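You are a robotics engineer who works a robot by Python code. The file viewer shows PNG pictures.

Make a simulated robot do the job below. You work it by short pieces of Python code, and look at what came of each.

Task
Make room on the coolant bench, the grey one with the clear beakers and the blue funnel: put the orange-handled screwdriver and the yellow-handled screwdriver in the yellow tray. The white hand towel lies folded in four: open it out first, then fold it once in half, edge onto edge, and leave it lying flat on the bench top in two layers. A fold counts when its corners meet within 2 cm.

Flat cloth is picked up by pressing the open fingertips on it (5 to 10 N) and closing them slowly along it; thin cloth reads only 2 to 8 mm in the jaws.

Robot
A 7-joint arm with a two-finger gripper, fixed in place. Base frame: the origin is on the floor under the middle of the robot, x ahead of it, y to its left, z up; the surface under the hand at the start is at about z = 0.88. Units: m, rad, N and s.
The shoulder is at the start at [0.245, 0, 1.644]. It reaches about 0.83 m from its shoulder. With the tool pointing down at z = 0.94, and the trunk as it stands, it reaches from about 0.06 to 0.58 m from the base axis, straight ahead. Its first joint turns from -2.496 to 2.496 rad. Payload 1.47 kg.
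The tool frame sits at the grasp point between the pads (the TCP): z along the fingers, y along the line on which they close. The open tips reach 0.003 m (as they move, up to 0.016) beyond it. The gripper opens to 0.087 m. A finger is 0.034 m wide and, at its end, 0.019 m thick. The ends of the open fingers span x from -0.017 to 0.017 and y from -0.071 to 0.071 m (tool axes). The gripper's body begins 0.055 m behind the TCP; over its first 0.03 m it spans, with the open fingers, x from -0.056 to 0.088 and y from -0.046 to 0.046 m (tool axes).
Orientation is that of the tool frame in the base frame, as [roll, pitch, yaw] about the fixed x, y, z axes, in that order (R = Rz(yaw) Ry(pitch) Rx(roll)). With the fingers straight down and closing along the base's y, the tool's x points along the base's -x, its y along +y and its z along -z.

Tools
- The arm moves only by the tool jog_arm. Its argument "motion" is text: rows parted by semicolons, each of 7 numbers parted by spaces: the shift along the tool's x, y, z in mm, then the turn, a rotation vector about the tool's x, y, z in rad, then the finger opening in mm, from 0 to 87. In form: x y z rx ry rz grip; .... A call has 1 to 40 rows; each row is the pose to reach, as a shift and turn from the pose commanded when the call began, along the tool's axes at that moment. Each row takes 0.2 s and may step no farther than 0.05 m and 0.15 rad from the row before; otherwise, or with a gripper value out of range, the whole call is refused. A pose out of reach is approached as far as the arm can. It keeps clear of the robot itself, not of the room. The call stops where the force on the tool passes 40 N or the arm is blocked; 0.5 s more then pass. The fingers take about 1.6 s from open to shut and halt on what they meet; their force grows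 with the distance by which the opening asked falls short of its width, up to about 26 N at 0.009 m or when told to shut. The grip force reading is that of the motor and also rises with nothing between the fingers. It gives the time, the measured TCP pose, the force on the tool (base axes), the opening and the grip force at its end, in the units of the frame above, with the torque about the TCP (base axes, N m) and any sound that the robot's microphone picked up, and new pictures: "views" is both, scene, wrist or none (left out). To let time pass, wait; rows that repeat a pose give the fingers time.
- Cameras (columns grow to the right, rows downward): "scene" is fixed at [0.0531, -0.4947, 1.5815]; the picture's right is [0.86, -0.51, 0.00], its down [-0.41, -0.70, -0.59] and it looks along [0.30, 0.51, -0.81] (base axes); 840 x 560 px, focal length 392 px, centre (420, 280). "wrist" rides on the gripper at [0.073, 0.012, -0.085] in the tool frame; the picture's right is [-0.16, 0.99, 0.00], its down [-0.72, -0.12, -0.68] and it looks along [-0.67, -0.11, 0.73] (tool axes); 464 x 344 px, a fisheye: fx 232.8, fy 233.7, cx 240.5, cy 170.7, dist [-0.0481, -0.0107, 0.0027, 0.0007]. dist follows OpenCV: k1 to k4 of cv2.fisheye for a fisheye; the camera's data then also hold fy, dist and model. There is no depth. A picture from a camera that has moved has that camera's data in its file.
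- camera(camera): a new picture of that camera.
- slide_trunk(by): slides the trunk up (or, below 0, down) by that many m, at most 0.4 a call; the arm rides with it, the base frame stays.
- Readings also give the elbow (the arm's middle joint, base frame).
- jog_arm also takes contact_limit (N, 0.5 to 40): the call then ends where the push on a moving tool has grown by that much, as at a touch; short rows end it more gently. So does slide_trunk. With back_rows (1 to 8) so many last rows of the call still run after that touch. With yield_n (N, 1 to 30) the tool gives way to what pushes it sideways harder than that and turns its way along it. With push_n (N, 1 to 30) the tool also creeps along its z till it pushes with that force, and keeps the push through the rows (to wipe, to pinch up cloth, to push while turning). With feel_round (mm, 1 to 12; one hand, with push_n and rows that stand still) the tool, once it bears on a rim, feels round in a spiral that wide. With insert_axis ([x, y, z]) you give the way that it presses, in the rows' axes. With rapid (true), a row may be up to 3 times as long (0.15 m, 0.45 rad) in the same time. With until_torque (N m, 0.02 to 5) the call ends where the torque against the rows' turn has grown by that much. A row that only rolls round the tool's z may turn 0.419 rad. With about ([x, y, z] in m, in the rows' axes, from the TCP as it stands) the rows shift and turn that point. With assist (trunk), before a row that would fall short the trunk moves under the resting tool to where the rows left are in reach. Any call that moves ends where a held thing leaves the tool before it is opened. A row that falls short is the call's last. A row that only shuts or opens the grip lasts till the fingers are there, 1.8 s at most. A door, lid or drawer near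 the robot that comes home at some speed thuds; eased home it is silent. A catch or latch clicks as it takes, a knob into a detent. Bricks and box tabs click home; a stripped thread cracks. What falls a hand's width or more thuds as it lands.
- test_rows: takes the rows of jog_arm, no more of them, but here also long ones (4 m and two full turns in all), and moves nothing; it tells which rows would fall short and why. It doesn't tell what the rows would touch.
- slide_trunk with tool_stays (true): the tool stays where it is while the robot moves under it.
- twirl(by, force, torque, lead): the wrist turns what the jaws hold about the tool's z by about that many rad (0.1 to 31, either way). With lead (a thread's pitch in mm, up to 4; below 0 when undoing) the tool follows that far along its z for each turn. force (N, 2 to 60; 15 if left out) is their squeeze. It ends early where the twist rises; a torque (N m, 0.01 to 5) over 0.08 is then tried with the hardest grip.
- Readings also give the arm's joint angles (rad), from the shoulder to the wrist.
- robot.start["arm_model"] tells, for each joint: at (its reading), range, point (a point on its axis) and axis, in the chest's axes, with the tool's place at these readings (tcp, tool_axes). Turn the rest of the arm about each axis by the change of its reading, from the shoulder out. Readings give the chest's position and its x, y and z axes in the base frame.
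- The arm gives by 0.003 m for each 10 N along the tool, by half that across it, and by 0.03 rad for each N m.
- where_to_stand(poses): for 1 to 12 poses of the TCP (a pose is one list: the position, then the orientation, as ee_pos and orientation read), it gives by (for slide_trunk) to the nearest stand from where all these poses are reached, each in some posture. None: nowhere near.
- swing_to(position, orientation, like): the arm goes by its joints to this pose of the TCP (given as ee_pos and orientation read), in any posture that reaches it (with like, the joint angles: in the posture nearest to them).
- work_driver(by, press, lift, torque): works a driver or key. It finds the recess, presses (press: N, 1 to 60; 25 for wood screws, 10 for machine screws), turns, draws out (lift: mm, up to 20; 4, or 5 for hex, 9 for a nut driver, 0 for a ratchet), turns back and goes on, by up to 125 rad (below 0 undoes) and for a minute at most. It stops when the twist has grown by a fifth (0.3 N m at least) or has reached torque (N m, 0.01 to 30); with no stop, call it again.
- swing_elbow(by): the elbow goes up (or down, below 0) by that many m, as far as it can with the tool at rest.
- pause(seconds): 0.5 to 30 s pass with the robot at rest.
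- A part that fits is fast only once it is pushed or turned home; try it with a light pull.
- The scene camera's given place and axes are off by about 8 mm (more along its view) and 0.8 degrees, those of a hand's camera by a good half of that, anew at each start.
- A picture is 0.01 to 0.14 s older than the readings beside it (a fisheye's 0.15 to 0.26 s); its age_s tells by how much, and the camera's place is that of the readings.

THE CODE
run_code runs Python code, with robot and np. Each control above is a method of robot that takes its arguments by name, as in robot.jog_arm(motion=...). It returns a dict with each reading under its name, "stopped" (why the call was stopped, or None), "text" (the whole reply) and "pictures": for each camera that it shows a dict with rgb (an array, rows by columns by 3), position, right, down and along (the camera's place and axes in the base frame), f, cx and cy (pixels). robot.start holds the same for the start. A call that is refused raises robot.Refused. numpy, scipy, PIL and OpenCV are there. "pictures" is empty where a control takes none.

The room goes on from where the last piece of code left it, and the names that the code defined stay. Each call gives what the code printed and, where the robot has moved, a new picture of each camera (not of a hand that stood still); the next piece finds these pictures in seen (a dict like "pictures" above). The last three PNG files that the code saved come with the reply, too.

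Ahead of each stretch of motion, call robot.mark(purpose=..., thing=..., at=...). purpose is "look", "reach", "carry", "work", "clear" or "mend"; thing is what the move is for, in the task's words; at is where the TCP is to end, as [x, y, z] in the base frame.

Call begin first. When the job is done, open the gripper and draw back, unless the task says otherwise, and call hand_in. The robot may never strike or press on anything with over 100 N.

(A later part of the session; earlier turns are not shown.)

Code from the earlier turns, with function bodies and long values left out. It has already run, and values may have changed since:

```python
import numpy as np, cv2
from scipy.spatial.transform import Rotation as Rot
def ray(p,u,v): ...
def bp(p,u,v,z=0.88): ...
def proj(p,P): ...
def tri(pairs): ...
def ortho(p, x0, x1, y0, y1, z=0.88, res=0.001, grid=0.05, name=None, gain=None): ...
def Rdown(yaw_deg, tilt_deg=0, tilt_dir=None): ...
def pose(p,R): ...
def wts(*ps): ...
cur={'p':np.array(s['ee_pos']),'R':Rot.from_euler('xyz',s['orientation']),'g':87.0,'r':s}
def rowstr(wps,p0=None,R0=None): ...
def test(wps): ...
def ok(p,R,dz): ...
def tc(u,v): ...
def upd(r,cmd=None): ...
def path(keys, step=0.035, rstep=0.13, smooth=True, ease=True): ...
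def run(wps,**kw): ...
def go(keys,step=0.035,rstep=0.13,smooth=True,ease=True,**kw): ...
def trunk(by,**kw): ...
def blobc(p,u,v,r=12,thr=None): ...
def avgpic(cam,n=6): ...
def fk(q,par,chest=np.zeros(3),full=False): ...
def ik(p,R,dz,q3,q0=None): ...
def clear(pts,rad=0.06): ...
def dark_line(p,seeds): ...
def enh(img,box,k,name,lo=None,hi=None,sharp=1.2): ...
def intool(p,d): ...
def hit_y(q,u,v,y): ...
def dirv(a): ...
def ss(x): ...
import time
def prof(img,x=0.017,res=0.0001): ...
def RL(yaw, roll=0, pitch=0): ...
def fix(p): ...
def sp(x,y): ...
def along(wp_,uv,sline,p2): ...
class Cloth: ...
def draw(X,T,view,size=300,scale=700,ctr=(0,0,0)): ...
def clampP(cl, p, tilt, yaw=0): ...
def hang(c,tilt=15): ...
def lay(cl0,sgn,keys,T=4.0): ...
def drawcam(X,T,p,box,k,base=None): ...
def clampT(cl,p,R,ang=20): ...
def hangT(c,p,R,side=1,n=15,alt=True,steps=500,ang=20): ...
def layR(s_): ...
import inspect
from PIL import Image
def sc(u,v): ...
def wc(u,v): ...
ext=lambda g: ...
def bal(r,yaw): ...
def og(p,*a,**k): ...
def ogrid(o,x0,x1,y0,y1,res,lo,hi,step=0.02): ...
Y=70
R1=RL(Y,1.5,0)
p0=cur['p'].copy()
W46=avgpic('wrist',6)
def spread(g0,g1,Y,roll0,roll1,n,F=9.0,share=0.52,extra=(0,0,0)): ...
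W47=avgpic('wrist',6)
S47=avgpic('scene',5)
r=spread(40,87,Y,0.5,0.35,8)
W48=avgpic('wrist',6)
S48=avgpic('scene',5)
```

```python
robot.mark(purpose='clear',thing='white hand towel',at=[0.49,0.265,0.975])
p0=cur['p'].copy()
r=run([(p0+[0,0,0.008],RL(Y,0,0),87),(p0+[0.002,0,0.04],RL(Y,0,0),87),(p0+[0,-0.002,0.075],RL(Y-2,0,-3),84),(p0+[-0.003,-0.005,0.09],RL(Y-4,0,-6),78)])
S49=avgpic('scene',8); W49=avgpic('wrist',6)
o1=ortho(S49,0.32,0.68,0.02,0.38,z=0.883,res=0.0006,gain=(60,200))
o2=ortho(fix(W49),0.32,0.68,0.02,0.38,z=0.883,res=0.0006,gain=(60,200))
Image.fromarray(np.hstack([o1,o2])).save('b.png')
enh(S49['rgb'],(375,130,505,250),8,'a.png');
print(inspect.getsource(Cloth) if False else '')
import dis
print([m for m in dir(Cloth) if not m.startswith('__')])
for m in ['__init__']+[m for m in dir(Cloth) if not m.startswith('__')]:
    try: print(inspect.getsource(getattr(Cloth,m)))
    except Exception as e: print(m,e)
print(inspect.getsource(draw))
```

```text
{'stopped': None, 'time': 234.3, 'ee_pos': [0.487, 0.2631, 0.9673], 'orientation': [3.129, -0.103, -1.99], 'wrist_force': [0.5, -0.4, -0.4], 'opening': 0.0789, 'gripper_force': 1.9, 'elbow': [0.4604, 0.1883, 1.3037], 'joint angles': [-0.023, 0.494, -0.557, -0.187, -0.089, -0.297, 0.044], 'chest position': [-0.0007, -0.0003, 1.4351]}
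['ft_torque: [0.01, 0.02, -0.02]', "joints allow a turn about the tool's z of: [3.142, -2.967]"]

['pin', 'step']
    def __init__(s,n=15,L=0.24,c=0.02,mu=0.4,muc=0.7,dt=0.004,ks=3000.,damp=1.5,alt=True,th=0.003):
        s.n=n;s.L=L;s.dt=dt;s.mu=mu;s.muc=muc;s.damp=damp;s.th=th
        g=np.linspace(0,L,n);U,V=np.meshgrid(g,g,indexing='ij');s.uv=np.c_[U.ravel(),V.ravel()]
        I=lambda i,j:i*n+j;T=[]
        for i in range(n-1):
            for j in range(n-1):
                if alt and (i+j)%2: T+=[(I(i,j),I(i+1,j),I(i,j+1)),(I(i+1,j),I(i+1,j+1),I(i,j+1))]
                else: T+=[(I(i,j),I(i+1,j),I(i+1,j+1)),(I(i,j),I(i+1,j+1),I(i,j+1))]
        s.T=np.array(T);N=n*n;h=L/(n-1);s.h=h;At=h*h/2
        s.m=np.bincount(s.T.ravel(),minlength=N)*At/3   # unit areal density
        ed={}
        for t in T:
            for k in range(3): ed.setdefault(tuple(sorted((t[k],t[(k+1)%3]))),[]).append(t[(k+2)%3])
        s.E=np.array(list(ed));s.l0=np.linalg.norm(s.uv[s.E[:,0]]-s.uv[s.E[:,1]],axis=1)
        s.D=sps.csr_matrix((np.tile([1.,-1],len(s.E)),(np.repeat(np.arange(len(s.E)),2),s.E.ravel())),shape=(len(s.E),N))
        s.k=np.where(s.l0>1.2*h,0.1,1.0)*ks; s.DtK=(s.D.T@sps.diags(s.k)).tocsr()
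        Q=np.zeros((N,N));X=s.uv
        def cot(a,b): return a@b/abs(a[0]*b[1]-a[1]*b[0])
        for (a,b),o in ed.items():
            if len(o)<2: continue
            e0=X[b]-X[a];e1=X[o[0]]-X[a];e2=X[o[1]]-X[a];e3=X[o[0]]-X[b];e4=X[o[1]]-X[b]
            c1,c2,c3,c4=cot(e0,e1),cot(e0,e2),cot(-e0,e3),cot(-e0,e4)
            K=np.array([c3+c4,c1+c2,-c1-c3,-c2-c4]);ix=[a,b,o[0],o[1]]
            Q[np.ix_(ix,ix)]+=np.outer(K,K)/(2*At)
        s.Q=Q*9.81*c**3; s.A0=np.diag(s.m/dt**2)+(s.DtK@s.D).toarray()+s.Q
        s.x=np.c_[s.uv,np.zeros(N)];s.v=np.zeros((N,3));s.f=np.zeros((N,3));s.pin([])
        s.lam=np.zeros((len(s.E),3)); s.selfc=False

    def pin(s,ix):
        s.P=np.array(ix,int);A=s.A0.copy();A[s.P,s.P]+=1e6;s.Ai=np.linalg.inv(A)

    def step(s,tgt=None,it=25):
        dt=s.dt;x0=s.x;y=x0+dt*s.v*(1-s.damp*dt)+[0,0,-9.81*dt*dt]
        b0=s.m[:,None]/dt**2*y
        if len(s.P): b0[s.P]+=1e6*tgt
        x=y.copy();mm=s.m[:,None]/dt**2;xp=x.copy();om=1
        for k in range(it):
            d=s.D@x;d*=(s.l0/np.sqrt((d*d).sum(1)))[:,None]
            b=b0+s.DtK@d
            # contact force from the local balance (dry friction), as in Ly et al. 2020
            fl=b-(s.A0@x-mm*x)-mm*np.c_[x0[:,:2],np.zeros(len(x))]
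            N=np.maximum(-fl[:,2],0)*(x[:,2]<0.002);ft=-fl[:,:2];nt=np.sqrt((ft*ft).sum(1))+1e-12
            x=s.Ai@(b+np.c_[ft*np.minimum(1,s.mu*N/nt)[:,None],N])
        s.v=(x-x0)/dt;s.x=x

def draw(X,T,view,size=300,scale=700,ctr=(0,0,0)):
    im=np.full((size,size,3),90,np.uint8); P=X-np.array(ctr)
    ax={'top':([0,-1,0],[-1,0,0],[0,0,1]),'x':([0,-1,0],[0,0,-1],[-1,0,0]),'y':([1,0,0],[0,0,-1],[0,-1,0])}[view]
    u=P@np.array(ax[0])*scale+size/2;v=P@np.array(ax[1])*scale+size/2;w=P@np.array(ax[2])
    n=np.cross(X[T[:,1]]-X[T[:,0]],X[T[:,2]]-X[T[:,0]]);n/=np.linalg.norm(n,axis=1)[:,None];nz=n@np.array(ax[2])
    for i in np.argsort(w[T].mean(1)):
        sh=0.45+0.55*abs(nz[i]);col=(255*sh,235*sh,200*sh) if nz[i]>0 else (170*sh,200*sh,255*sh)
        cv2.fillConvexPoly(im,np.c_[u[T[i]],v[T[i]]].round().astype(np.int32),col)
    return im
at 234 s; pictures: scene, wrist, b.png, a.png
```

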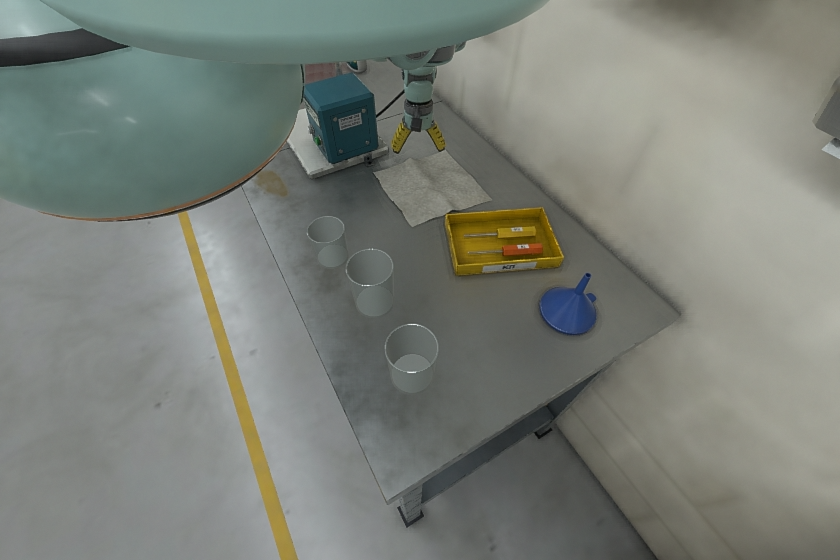

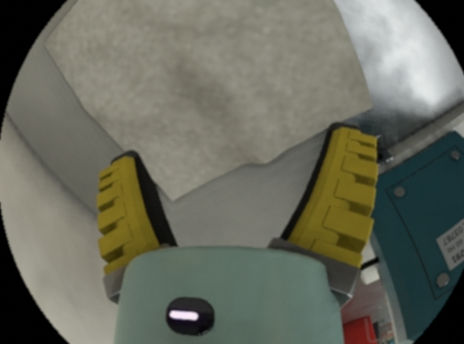

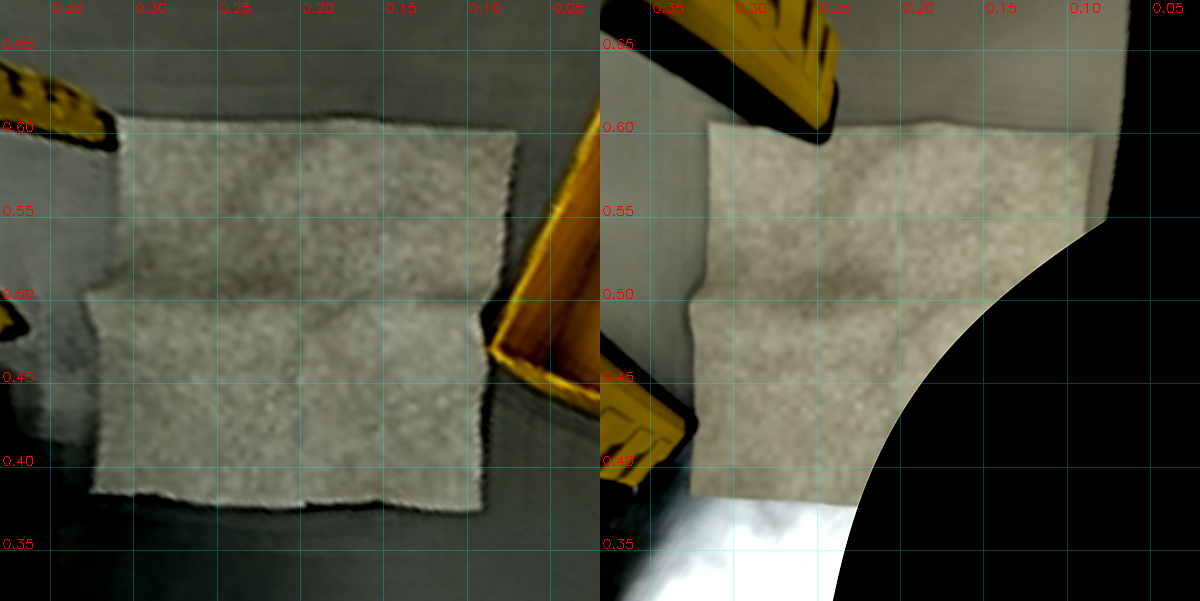

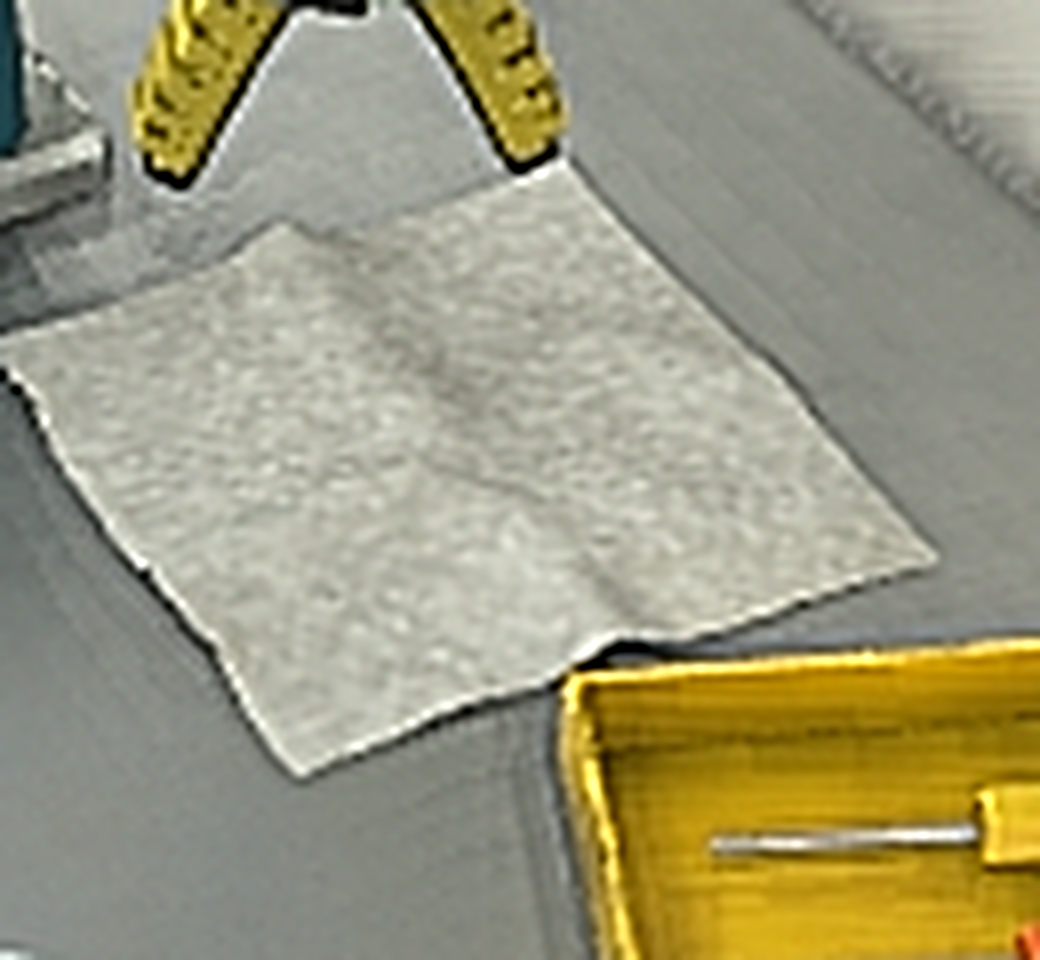

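```python
def settle(c,T,tg=None):
    for k in range(int(T/c.dt)): c.step(tg)
# calibrate: corner flap of 77 mm and 38 mm; loop height
def flap(n,cc,w,alt=False):
    c=Cloth(n=n,c=cc,alt=alt,damp=4)
    nrm=np.array([np.cos(np.radians(22)),np.sin(np.radians(22))])
    s=c.uv@nrm; r=0.008; s0=w+np.pi*r/2
    d=np.maximum(s0-s,0); a=np.minimum(d/r,np.pi)
    sn=np.where(d>0,s0-r*np.sin(a)+np.maximum(d-np.pi*r,0),s); z=r*(1-np.cos(a))
    c.x=np.c_[c.uv+np.outer(sn-s,nrm),z]
    settle(c,1.2)
    return c
t0=time.time()
for n in (11,13):
  for cc in (0.008,0.011,0.015,0.02):
    o=[]
    for w in (0.038,0.055,0.077):
        c=flap(n,cc,w); o.append((w,round(c.x[:,2].max(),3),np.round(c.x[0],3).tolist()))
    print(n,cc,o)
print(time.time()-t0)
```

```text
11 0.008 [(0.038, np.float64(0.0), [0.003, -0.004, -0.0]), (0.055, np.float64(0.0), [0.003, -0.006, 0.0]), (0.077, np.float64(0.011), [0.099, -0.006, 0.002])]
11 0.011 [(0.038, np.float64(0.0), [0.003, -0.004, -0.0]), (0.055, np.float64(0.001), [0.003, -0.006, -0.0]), (0.077, np.float64(0.004), [0.1, -0.007, 0.0])]
11 0.015 [(0.038, np.float64(0.0), [0.003, -0.004, 0.0]), (0.055, np.float64(0.0), [0.003, -0.006, 0.0]), (0.077, np.float64(0.0), [0.1, -0.007, -0.0])]
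11 0.02 [(0.038, np.float64(0.0), [0.003, -0.004, -0.0]), (0.055, np.float64(0.0), [0.003, -0.006, 0.0]), (0.077, np.float64(0.0), [0.099, -0.007, -0.0])]
13 0.008 [(0.038, np.float64(0.0), [0.002, -0.003, -0.0]), (0.055, np.float64(0.007), [0.003, -0.004, -0.0]), (0.077, np.float64(0.002), [0.083, -0.003, 0.002])]
13 0.011 [(0.038, np.float64(0.0), [0.002, -0.003, -0.0]), (0.055, np.float64(0.001), [0.003, -0.004, 0.0]), (0.077, np.float64(0.001), [0.083, -0.003, -0.0])]
13 0.015 [(0.038, np.float64(0.0), [0.002, -0.003, 0.0]), (0.055, np.float64(0.0), [0.003, -0.004, 0.0]), (0.077, np.float64(0.0), [0.083, -0.004, 0.0])]
13 0.02 [(0.038, np.float64(0.0), [0.002, -0.003, 0.0]), (0.055, np.float64(0.0), [0.003, -0.004, 0.0]), (0.077, np.float64(0.0), [0.081, -0.003, -0.0])]
13.57791519165039
at 234 s; pictures: none, as the robot has not moved
```

```python
def carry(c,ix,keys,T):
    # keys: list of (t_frac, pos(3), angle about y [0 = flat as it lies, 180 = flipped], yaw)
    c.pin(ix); loc=c.x[ix]-c.x[ix[0]]
    K=np.array([[k[0],*k[1],k[2],k[3]] for k in keys]); snaps=[]
    n=int(T/c.dt)
    for i in range(n):
        f=(i+1)/n; v=[np.interp(f,K[:,0],K[:,j]) for j in range(1,6)]
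        R=Rot.from_euler('yz',[v[3],v[4]],degrees=True)
        c.step(np.array(v[:3])+R.apply(loc),it=15)
        if (i+1)%(n//5)==0: snaps.append(c.x.copy())
    return snaps
def sheet(rows,T,name,ctr=(0.14,0.12,0.03)):
    Image.fromarray(np.vstack([np.hstack([draw(X,T_,'top',size=200,scale=560,ctr=ctr) for X in sn]) for sn,T_ in rows])).save(name)
rows=[]; t0=time.time()
for n,cc,H in [(9,0.012,0.04),(9,0.012,0.11),(11,0.012,0.04),(11,0.012,0.11),(11,0.02,0.04),(11,0.02,0.11)]:
    c=Cloth(n=n,c=cc,alt=False,damp=3,mu=0.45)
    m=n//2; ix=[m,m-1,m+1]
    keys=[(0,(0,0.12,0),0,0),(0.15,(0.012,0.12,min(H,0.05)),70,0),(0.3,(0.06,0.12,H*0.9),100,0),(0.5,(0.12,0.12,H),120,0),(0.75,(0.20,0.12,H*0.7),140,0),(1,(0.24,0.12,0.012),160,0)]
    sn=carry(c,ix,keys,3.0); c.pin([]); settle(c,0.6); sn.append(c.x.copy()); rows.append((sn,c.T))
    X=c.x.reshape(n,n,3); print(n,cc,H,np.round(X[0,0]-X[-1,0],3),np.round(X[0,-1]-X[-1,-1],3))
sheet(rows,None,'a.png'); print(time.time()-t0)
```

```text
9 0.012 0.04 [-0.06 -0.   -0.  ] [-0.119 -0.06   0.005]
9 0.012 0.11 [-0. -0. -0.] [-0.06 -0.06  0.  ]
11 0.012 0.04 [-0.048 -0.     0.   ] [-0.069 -0.01  -0.   ]
11 0.012 0.11 [-0. -0.  0.] [-0.072 -0.072  0.   ]
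11 0.02 0.04 [-0.048 -0.    -0.   ] [-0.048 -0.     0.   ]
11 0.02 0.11 [-0. -0. -0.] [ 0. -0.  0.]
5.9053075313568115
at 234 s; pictures: a.png
```

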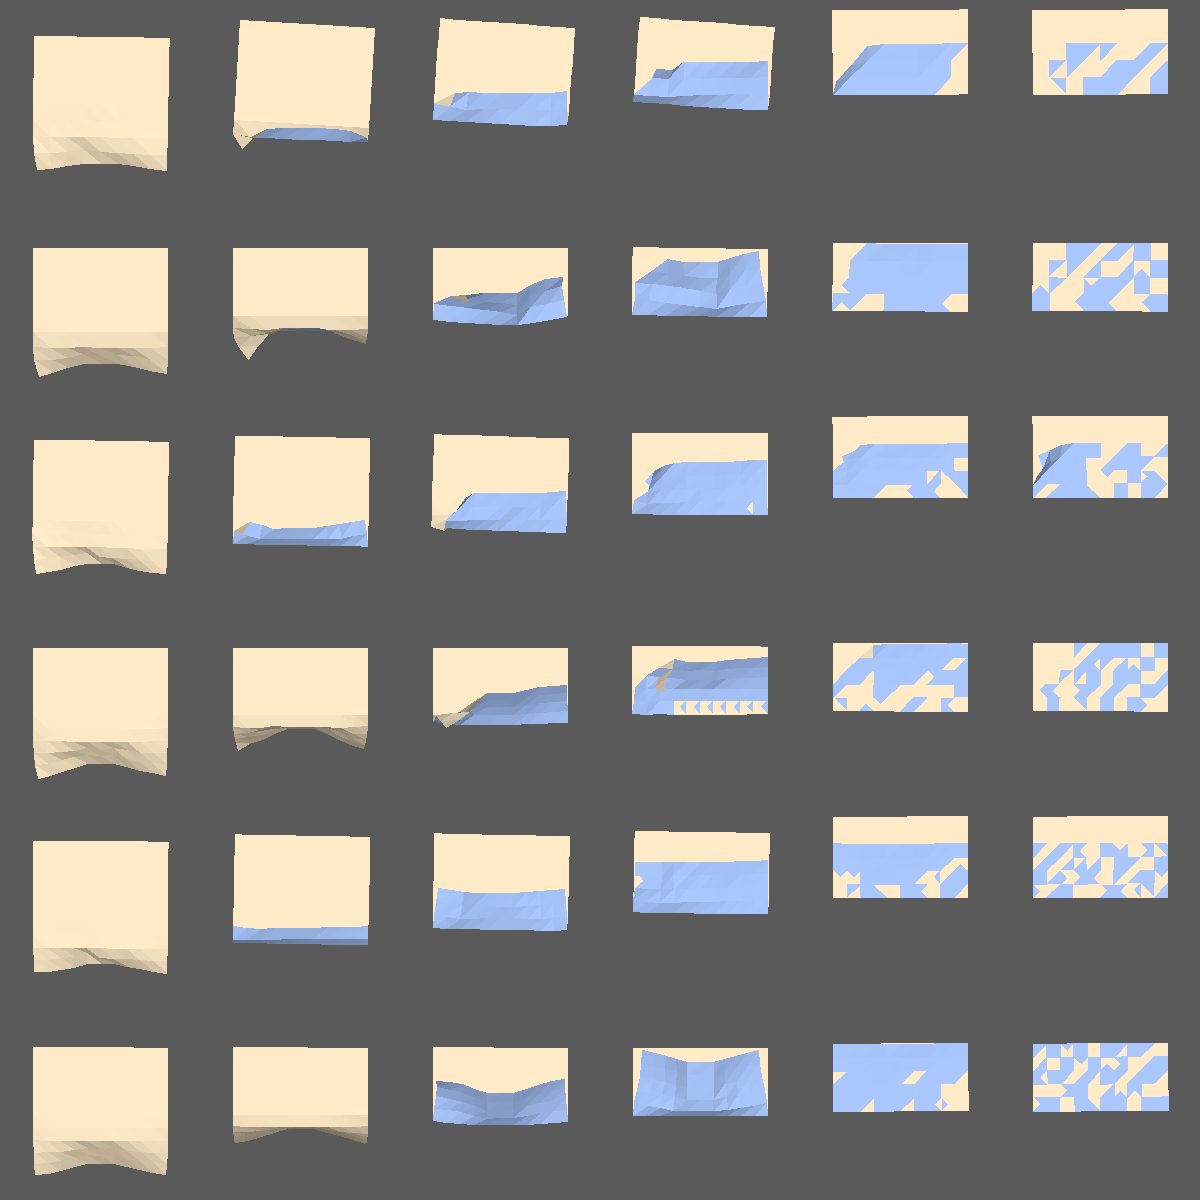

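```python
def tipspan(W,pts,z=0.883):
    P=[bp(fix(W),u,v,z) for u,v in pts]; return np.round(P,4), np.round(np.linalg.norm(P[0]-P[-1]),4)
print(tipspan(W46,[(110+340/4,530/4),(110+610/4,497/4)]))
print(tipspan(W47,[(110+215/4,550/4),(110+750/4,482/4)]))
print(tipspan(W47,[(110+315/4,545/4),(110+632/4,500/4)]))
S49=avgpic('scene',12); W49=avgpic('wrist',8)
b=(0.35,0.64,0.05,0.35); res=0.00045
outs=[]
for P in (S49,fix(W49)):
    o=og(P,*b,z=0.883,res=res); m=np.median(o[200:400,200:400]); outs.append(ogrid(o,*b,res,m-60,m+25))
Image.fromarray(np.hstack(outs)).save('b.png')
q0=r['joint angles']
for dz in (-0.125,-0.14):
  for yaw in (88,-92):
    o=[]
    for p,ro in (([0.572,0.197,0.897],0),([0.50,0.2,0.96],0),([0.43,0.2,0.90],0),([0.43,0.2,0.91],25)):
        q,e,pts=ik(np.array(p),RL(yaw,-ro*np.sign(yaw),0),dz,0.0)
        o.append((round(float(e),4),np.round(q[6],2),clear(pts).tolist()))
    print(dz,yaw,o)
```

```text
(array([[0.5442, 0.2377, 0.883 ],
       [0.5128, 0.2504, 0.883 ]]), np.float64(0.0339))
(array([[0.5488, 0.2381, 0.883 ],
       [0.4834, 0.2635, 0.883 ]]), np.float64(0.0701))
(array([[0.5364, 0.2447, 0.883 ],
       [0.4979, 0.259 , 0.883 ]]), np.float64(0.0411))
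-0.125 88 [(0.0, np.float64(-0.99), [0.193, 0.155, 0.101]), (0.0, np.float64(-0.87), [0.133, 0.132, 0.164]), (0.0, np.float64(-0.71), [0.095, 0.12, 0.104]), (0.0, np.float64(-0.38), [0.069, 0.117, 0.096])]
-0.125 -92 [(0.0, np.float64(2.15), [0.193, 0.155, 0.101]), (0.0, np.float64(2.27), [0.133, 0.132, 0.164]), (0.0, np.float64(2.43), [0.095, 0.12, 0.104]), (0.0, np.float64(2.76), [0.069, 0.117, 0.096])]
-0.14 88 [(0.0, np.float64(-0.99), [0.176, 0.155, 0.101]), (0.0093, np.float64(-0.87), [0.119, 0.131, 0.152]), (0.0, np.float64(-0.71), [0.083, 0.12, 0.104]), (0.0, np.float64(-0.4), [0.056, 0.117, 0.096])]
-0.14 -92 [(0.0, np.float64(2.15), [0.176, 0.155, 0.101]), (0.0093, np.float64(2.27), [0.119, 0.131, 0.152]), (0.0, np.float64(2.43), [0.083, 0.12, 0.104]), (0.0, np.float64(2.74), [0.056, 0.117, 0.096])]
at 234 s; pictures: b.png
```

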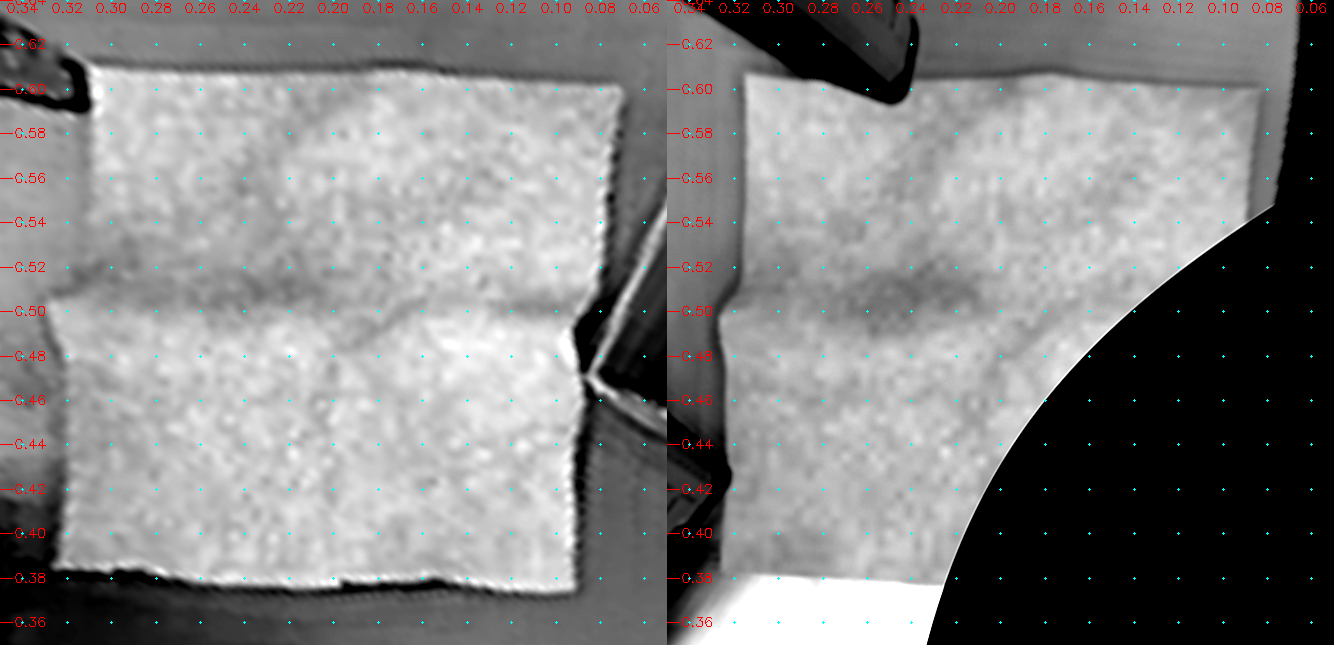

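```python
robot.mark(purpose='reach',thing='white hand towel',at=[0.5695,0.197,0.896])
Y=87.5; R1=RL(Y,0,0)
wps=path([([0.545,0.215,0.955],RL(80,0,-2),45),([0.567,0.198,0.925],R1,38),([0.5695,0.197,0.909],R1,38)],step=0.022)
print(test(wps)); r=run(wps)
r=run([(np.array([0.5695,0.197,0.892]),R1,38)],contact_limit=4.0)
p0=cur['p'].copy()
r=run([(p0,R1,38)]*3,push_n=9.0)
print(bal(r,Y), r['ft_torque'])
W50=avgpic('wrist',6); S50=avgpic('scene',6)
enh(W50['rgb'],(80,0,400,220),4,'c.png'); enh(S50['rgb'],(370,125,505,245),8,'a.png');
```

```text
every row is in reach
{'stopped': None, 'time': 236.4, 'ee_pos': [0.5717, 0.1976, 0.9122], 'orientation': [-3.141, -0.005, -1.609], 'wrist_force': [0.2, 0.8, -0.1], 'opening': 0.0393, 'gripper_force': 4.0, 'elbow': [0.5067, 0.124, 1.2505], 'joint angles': [0.049, 0.421, -0.361, -0.152, -0.311, -0.25, -0.651], 'chest position': [-0.0011, -0.0004, 1.4343]}
['ft_torque: [-0.01, 0.0, 0.01]', "joints allow a turn about the tool's z of: [4.189, -2.269]"]
{'stopped': "stopped in row 1: the force on the tool changed by as much as was asked; the commanded pose now lies on the row's line, as far along as the tool got", 'time': 237.9, 'ee_pos': [0.5718, 0.1986, 0.8981], 'orientation': [-3.139, -0.005, -1.61], 'wrist_force': [0.1, -0.1, 0.8], 'opening': 0.0396, 'gripper_force': 4.8, 'elbow': [0.5006, 0.1233, 1.2323], 'joint angles': [0.012, 0.387, -0.325, -0.119, -0.353, -0.265, -0.682], 'chest position': [-0.0011, -0.0004, 1.4343]}
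['ft_torque: [0.0, -0.02, 0.01]', "joints allow a turn about the tool's z of: [4.189, -2.269]", "stopped in row 1: the force on the tool changed by as much as was asked; the commanded pose now lies on the row's line, as far along as the tool got"]
{'stopped': None, 'time': 238.8, 'ee_pos': [0.5717, 0.1989, 0.8981], 'orientation': [3.139, 0.002, -1.62], 'wrist_force': [-2.6, -0.5, 9.5], 'opening': 0.04, 'gripper_force': 4.8, 'elbow': [0.5016, 0.1204, 1.2288], 'joint angles': [0.014, 0.38, -0.319, -0.108, -0.347, -0.272, -0.698], 'chest position': [-0.0009, -0.0003, 1.4344]}
['mean force: [-1.58, -0.58, 7.43]', 'ft_torque: [0.02, 0.01, -0.01]', "joints allow a turn about the tool's z of: [4.189, -2.269]"]
(9.5, np.float64(0.0011434599961184526)) [0.02, 0.01, -0.01]
at 239 s; pictures: scene, wrist, c.png, a.png
```

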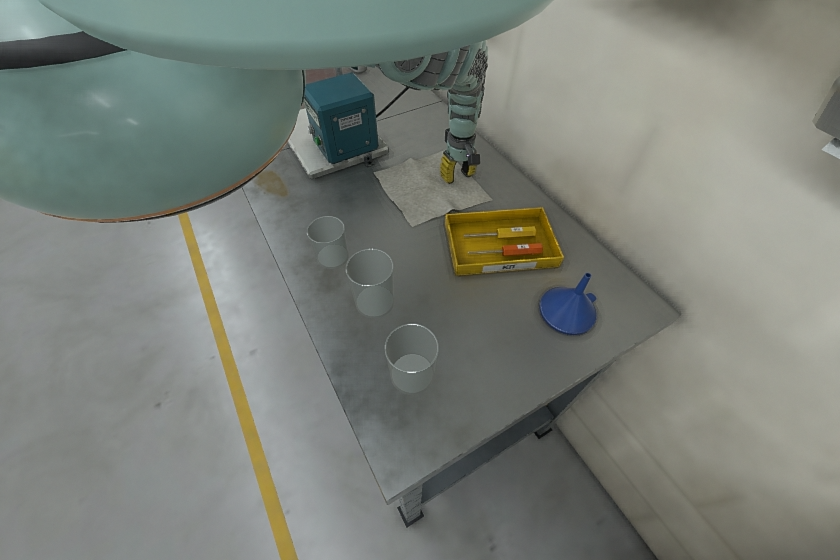

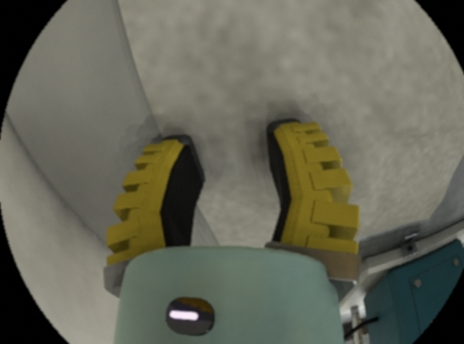

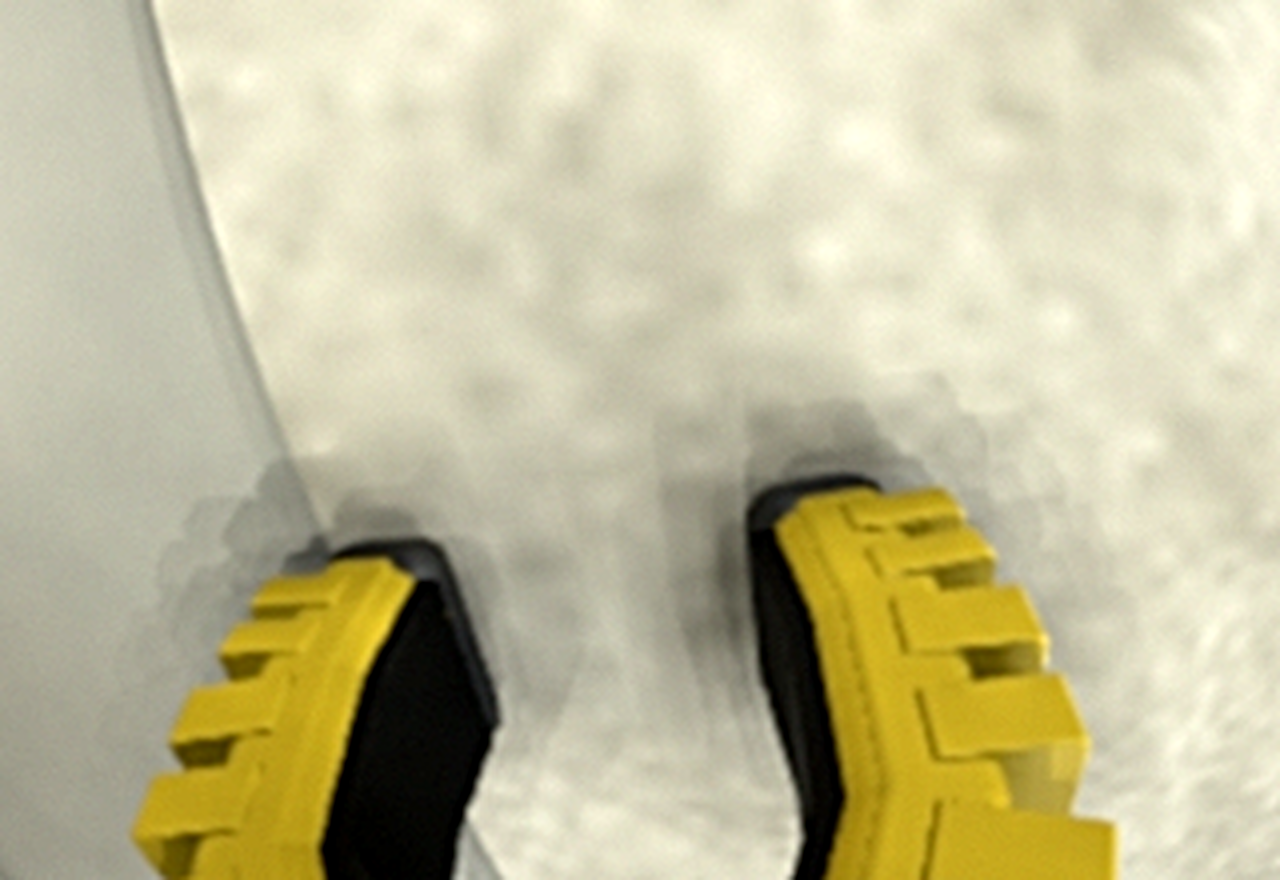

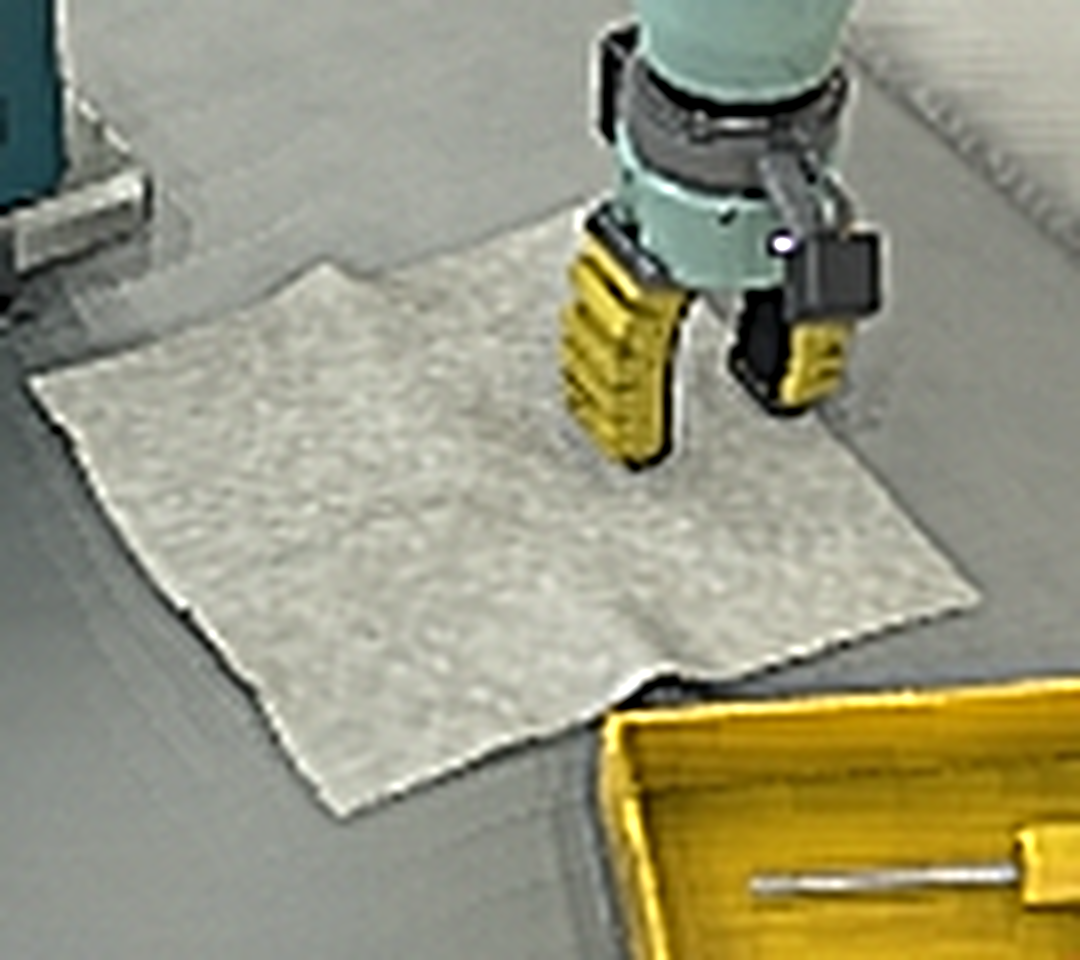

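```python
robot.mark(purpose='work',thing='white hand towel',at=[0.5715,0.198,0.899])
p0=cur['p'].copy()
gs=[33,28,23,18,13,8,4,0,0,0]; prev=[38]+gs[:-1]
wps=[(p0+[0,0,ext(max(gl,15))-ext(38)+0.0002],R1,g) for g,gl in zip(gs,prev)]
r=run(wps,push_n=8.0)
print(bal(r,Y))
W51=avgpic('wrist',6); S51=avgpic('scene',6)
enh(W51['rgb'],(80,0,400,260),3.5,'c.png'); enh(S51['rgb'],(370,125,505,245),8,'a.png');
```

```text
{'stopped': None, 'time': 247.2, 'ee_pos': [0.5727, 0.1985, 0.8962], 'orientation': [-3.134, 0.001, -1.618], 'wrist_force': [-0.1, -0.3, 8.4], 'opening': 0.0069, 'gripper_force': 6.4, 'elbow': [0.5004, 0.1195, 1.2315], 'joint angles': [0.009, 0.382, -0.318, -0.115, -0.36, -0.262, -0.682], 'chest position': [-0.0007, -0.0002, 1.4343]}
['mean force: [0.19, 0.25, 7.77]', 'ft_torque: [-0.03, 0.05, 0.0]', "joints allow a turn about the tool's z of: [4.189, -2.269]"]
(8.4, np.float64(0.005790932078349144))
at 247 s; pictures: scene, wrist, c.png, a.png
```

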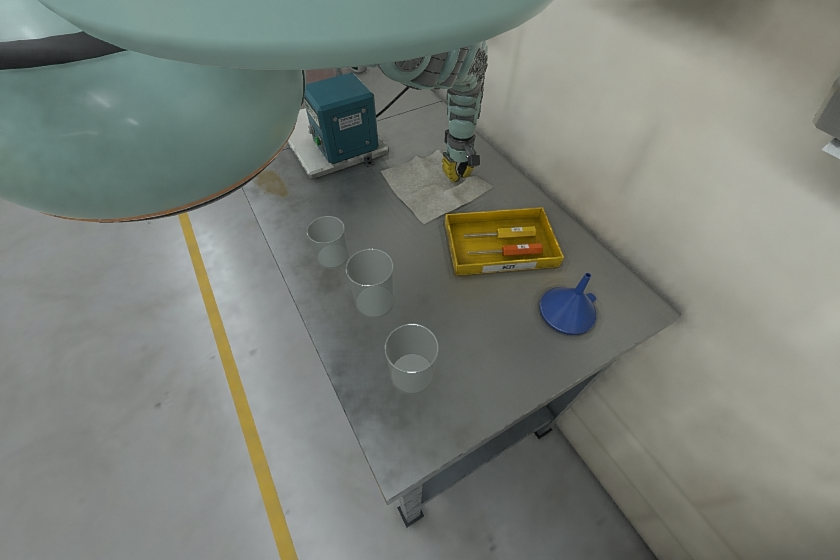

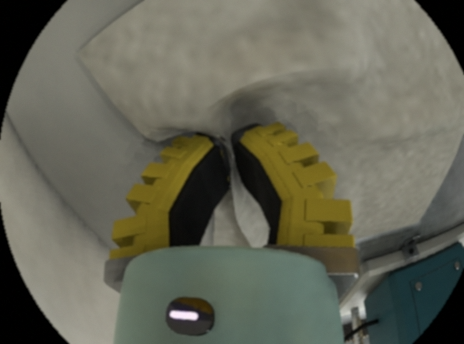

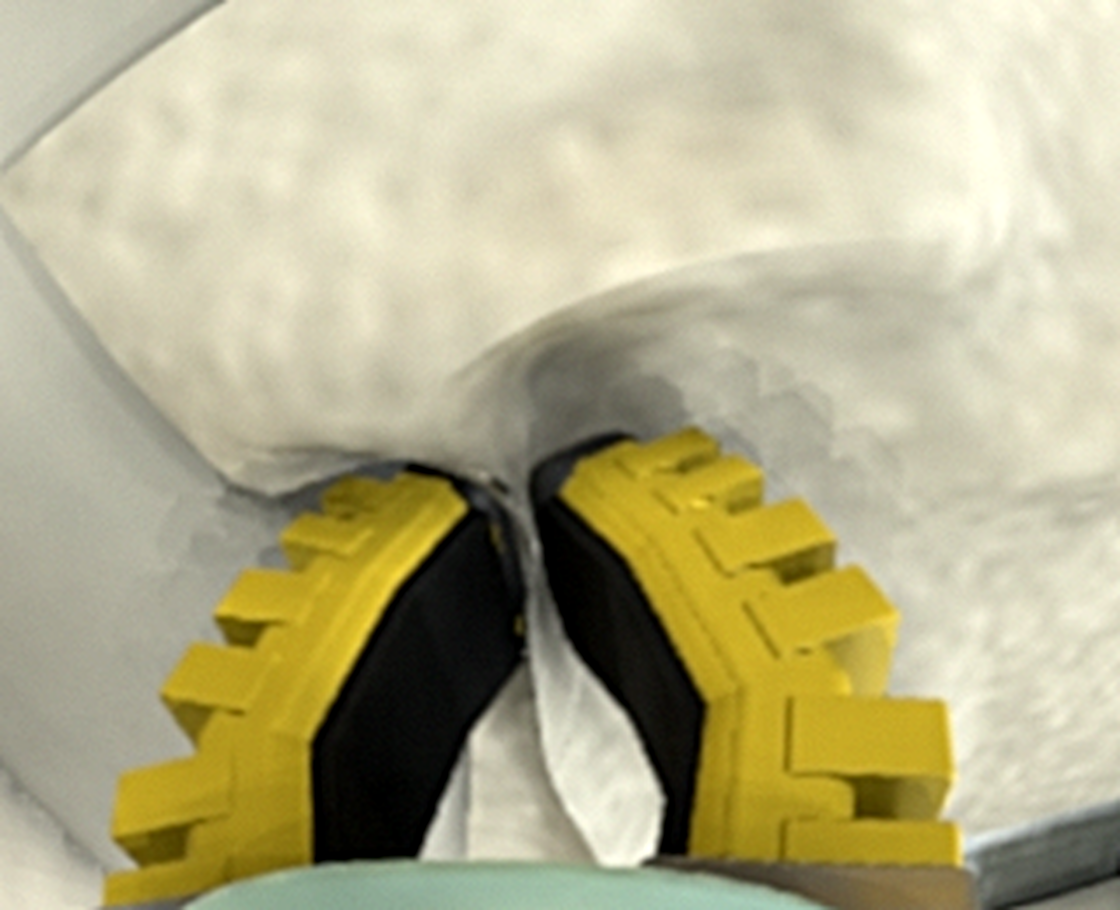

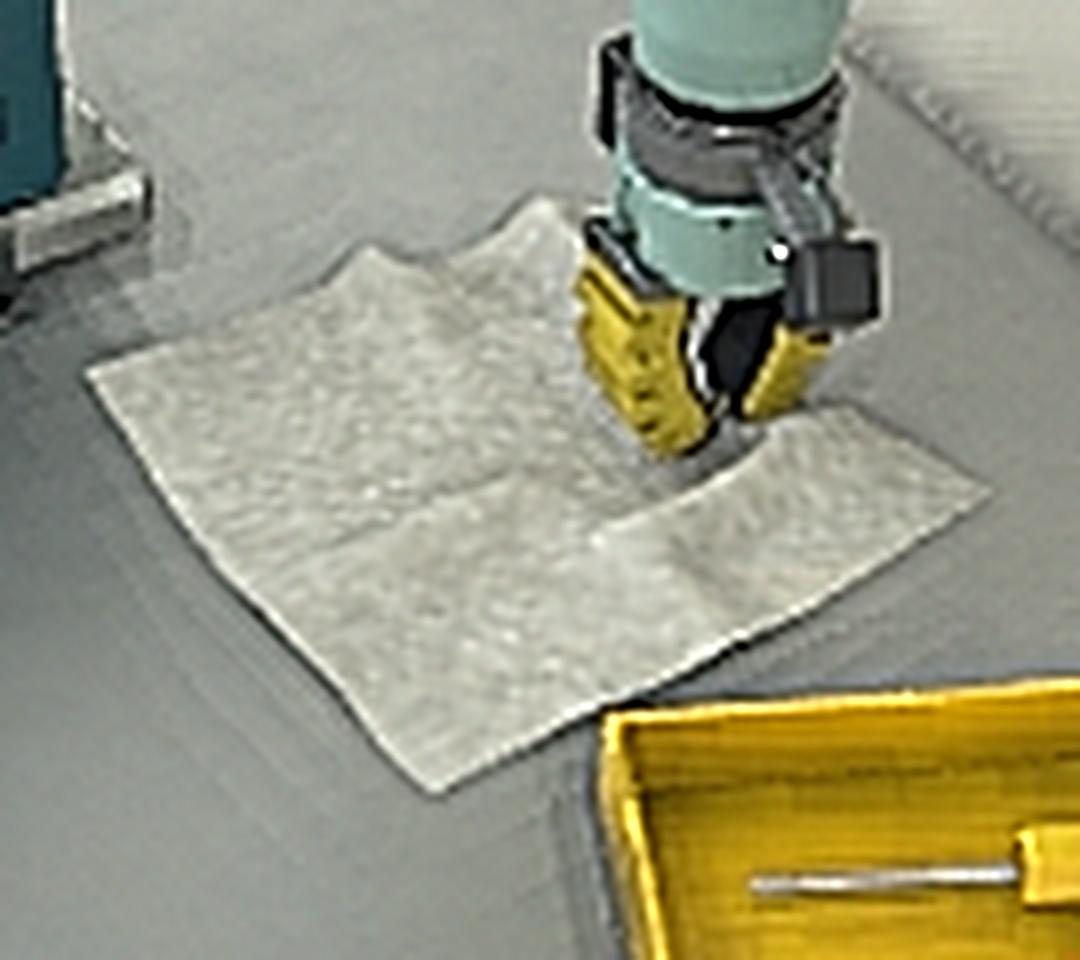

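```python
p0=cur['p'].copy(); Rm=cur['R']
r=run([(p0+[0,0,0.0018],Rm,0),(p0+[0,0,0.0018],Rm,0),(p0+[0,0,0.0018],Rm,0)])
W52=avgpic('wrist',6); S52=avgpic('scene',6)
enh(W52['rgb'],(80,0,400,260),3.5,'c.png'); enh(S52['rgb'],(370,125,505,245),8,'a.png');
o1=ortho(S52,0.34,0.68,0.02,0.38,z=0.883,res=0.0006,gain=(60,200))
o2=ortho(fix(W52),0.34,0.68,0.02,0.38,z=0.883,res=0.0006,gain=(60,200))
Image.fromarray(np.hstack([o1,o2])).save('b.png')
```

```text
{'stopped': None, 'time': 247.9, 'ee_pos': [0.5721, 0.199, 0.8956], 'orientation': [-3.134, 0.001, -1.618], 'wrist_force': [1.0, 1.0, 4.8], 'opening': 0.006, 'gripper_force': 5.9, 'elbow': [0.5023, 0.1249, 1.23], 'joint angles': [0.01, 0.384, -0.321, -0.119, -0.358, -0.26, -0.679], 'chest position': [-0.0009, -0.0003, 1.4343]}
['mean force: [1.02, 0.31, 4.12]', 'ft_torque: [0.01, 0.01, 0.0]', "joints allow a turn about the tool's z of: [4.189, -2.269]"]
at 248 s; pictures: scene, wrist, c.png, a.png, b.png
```

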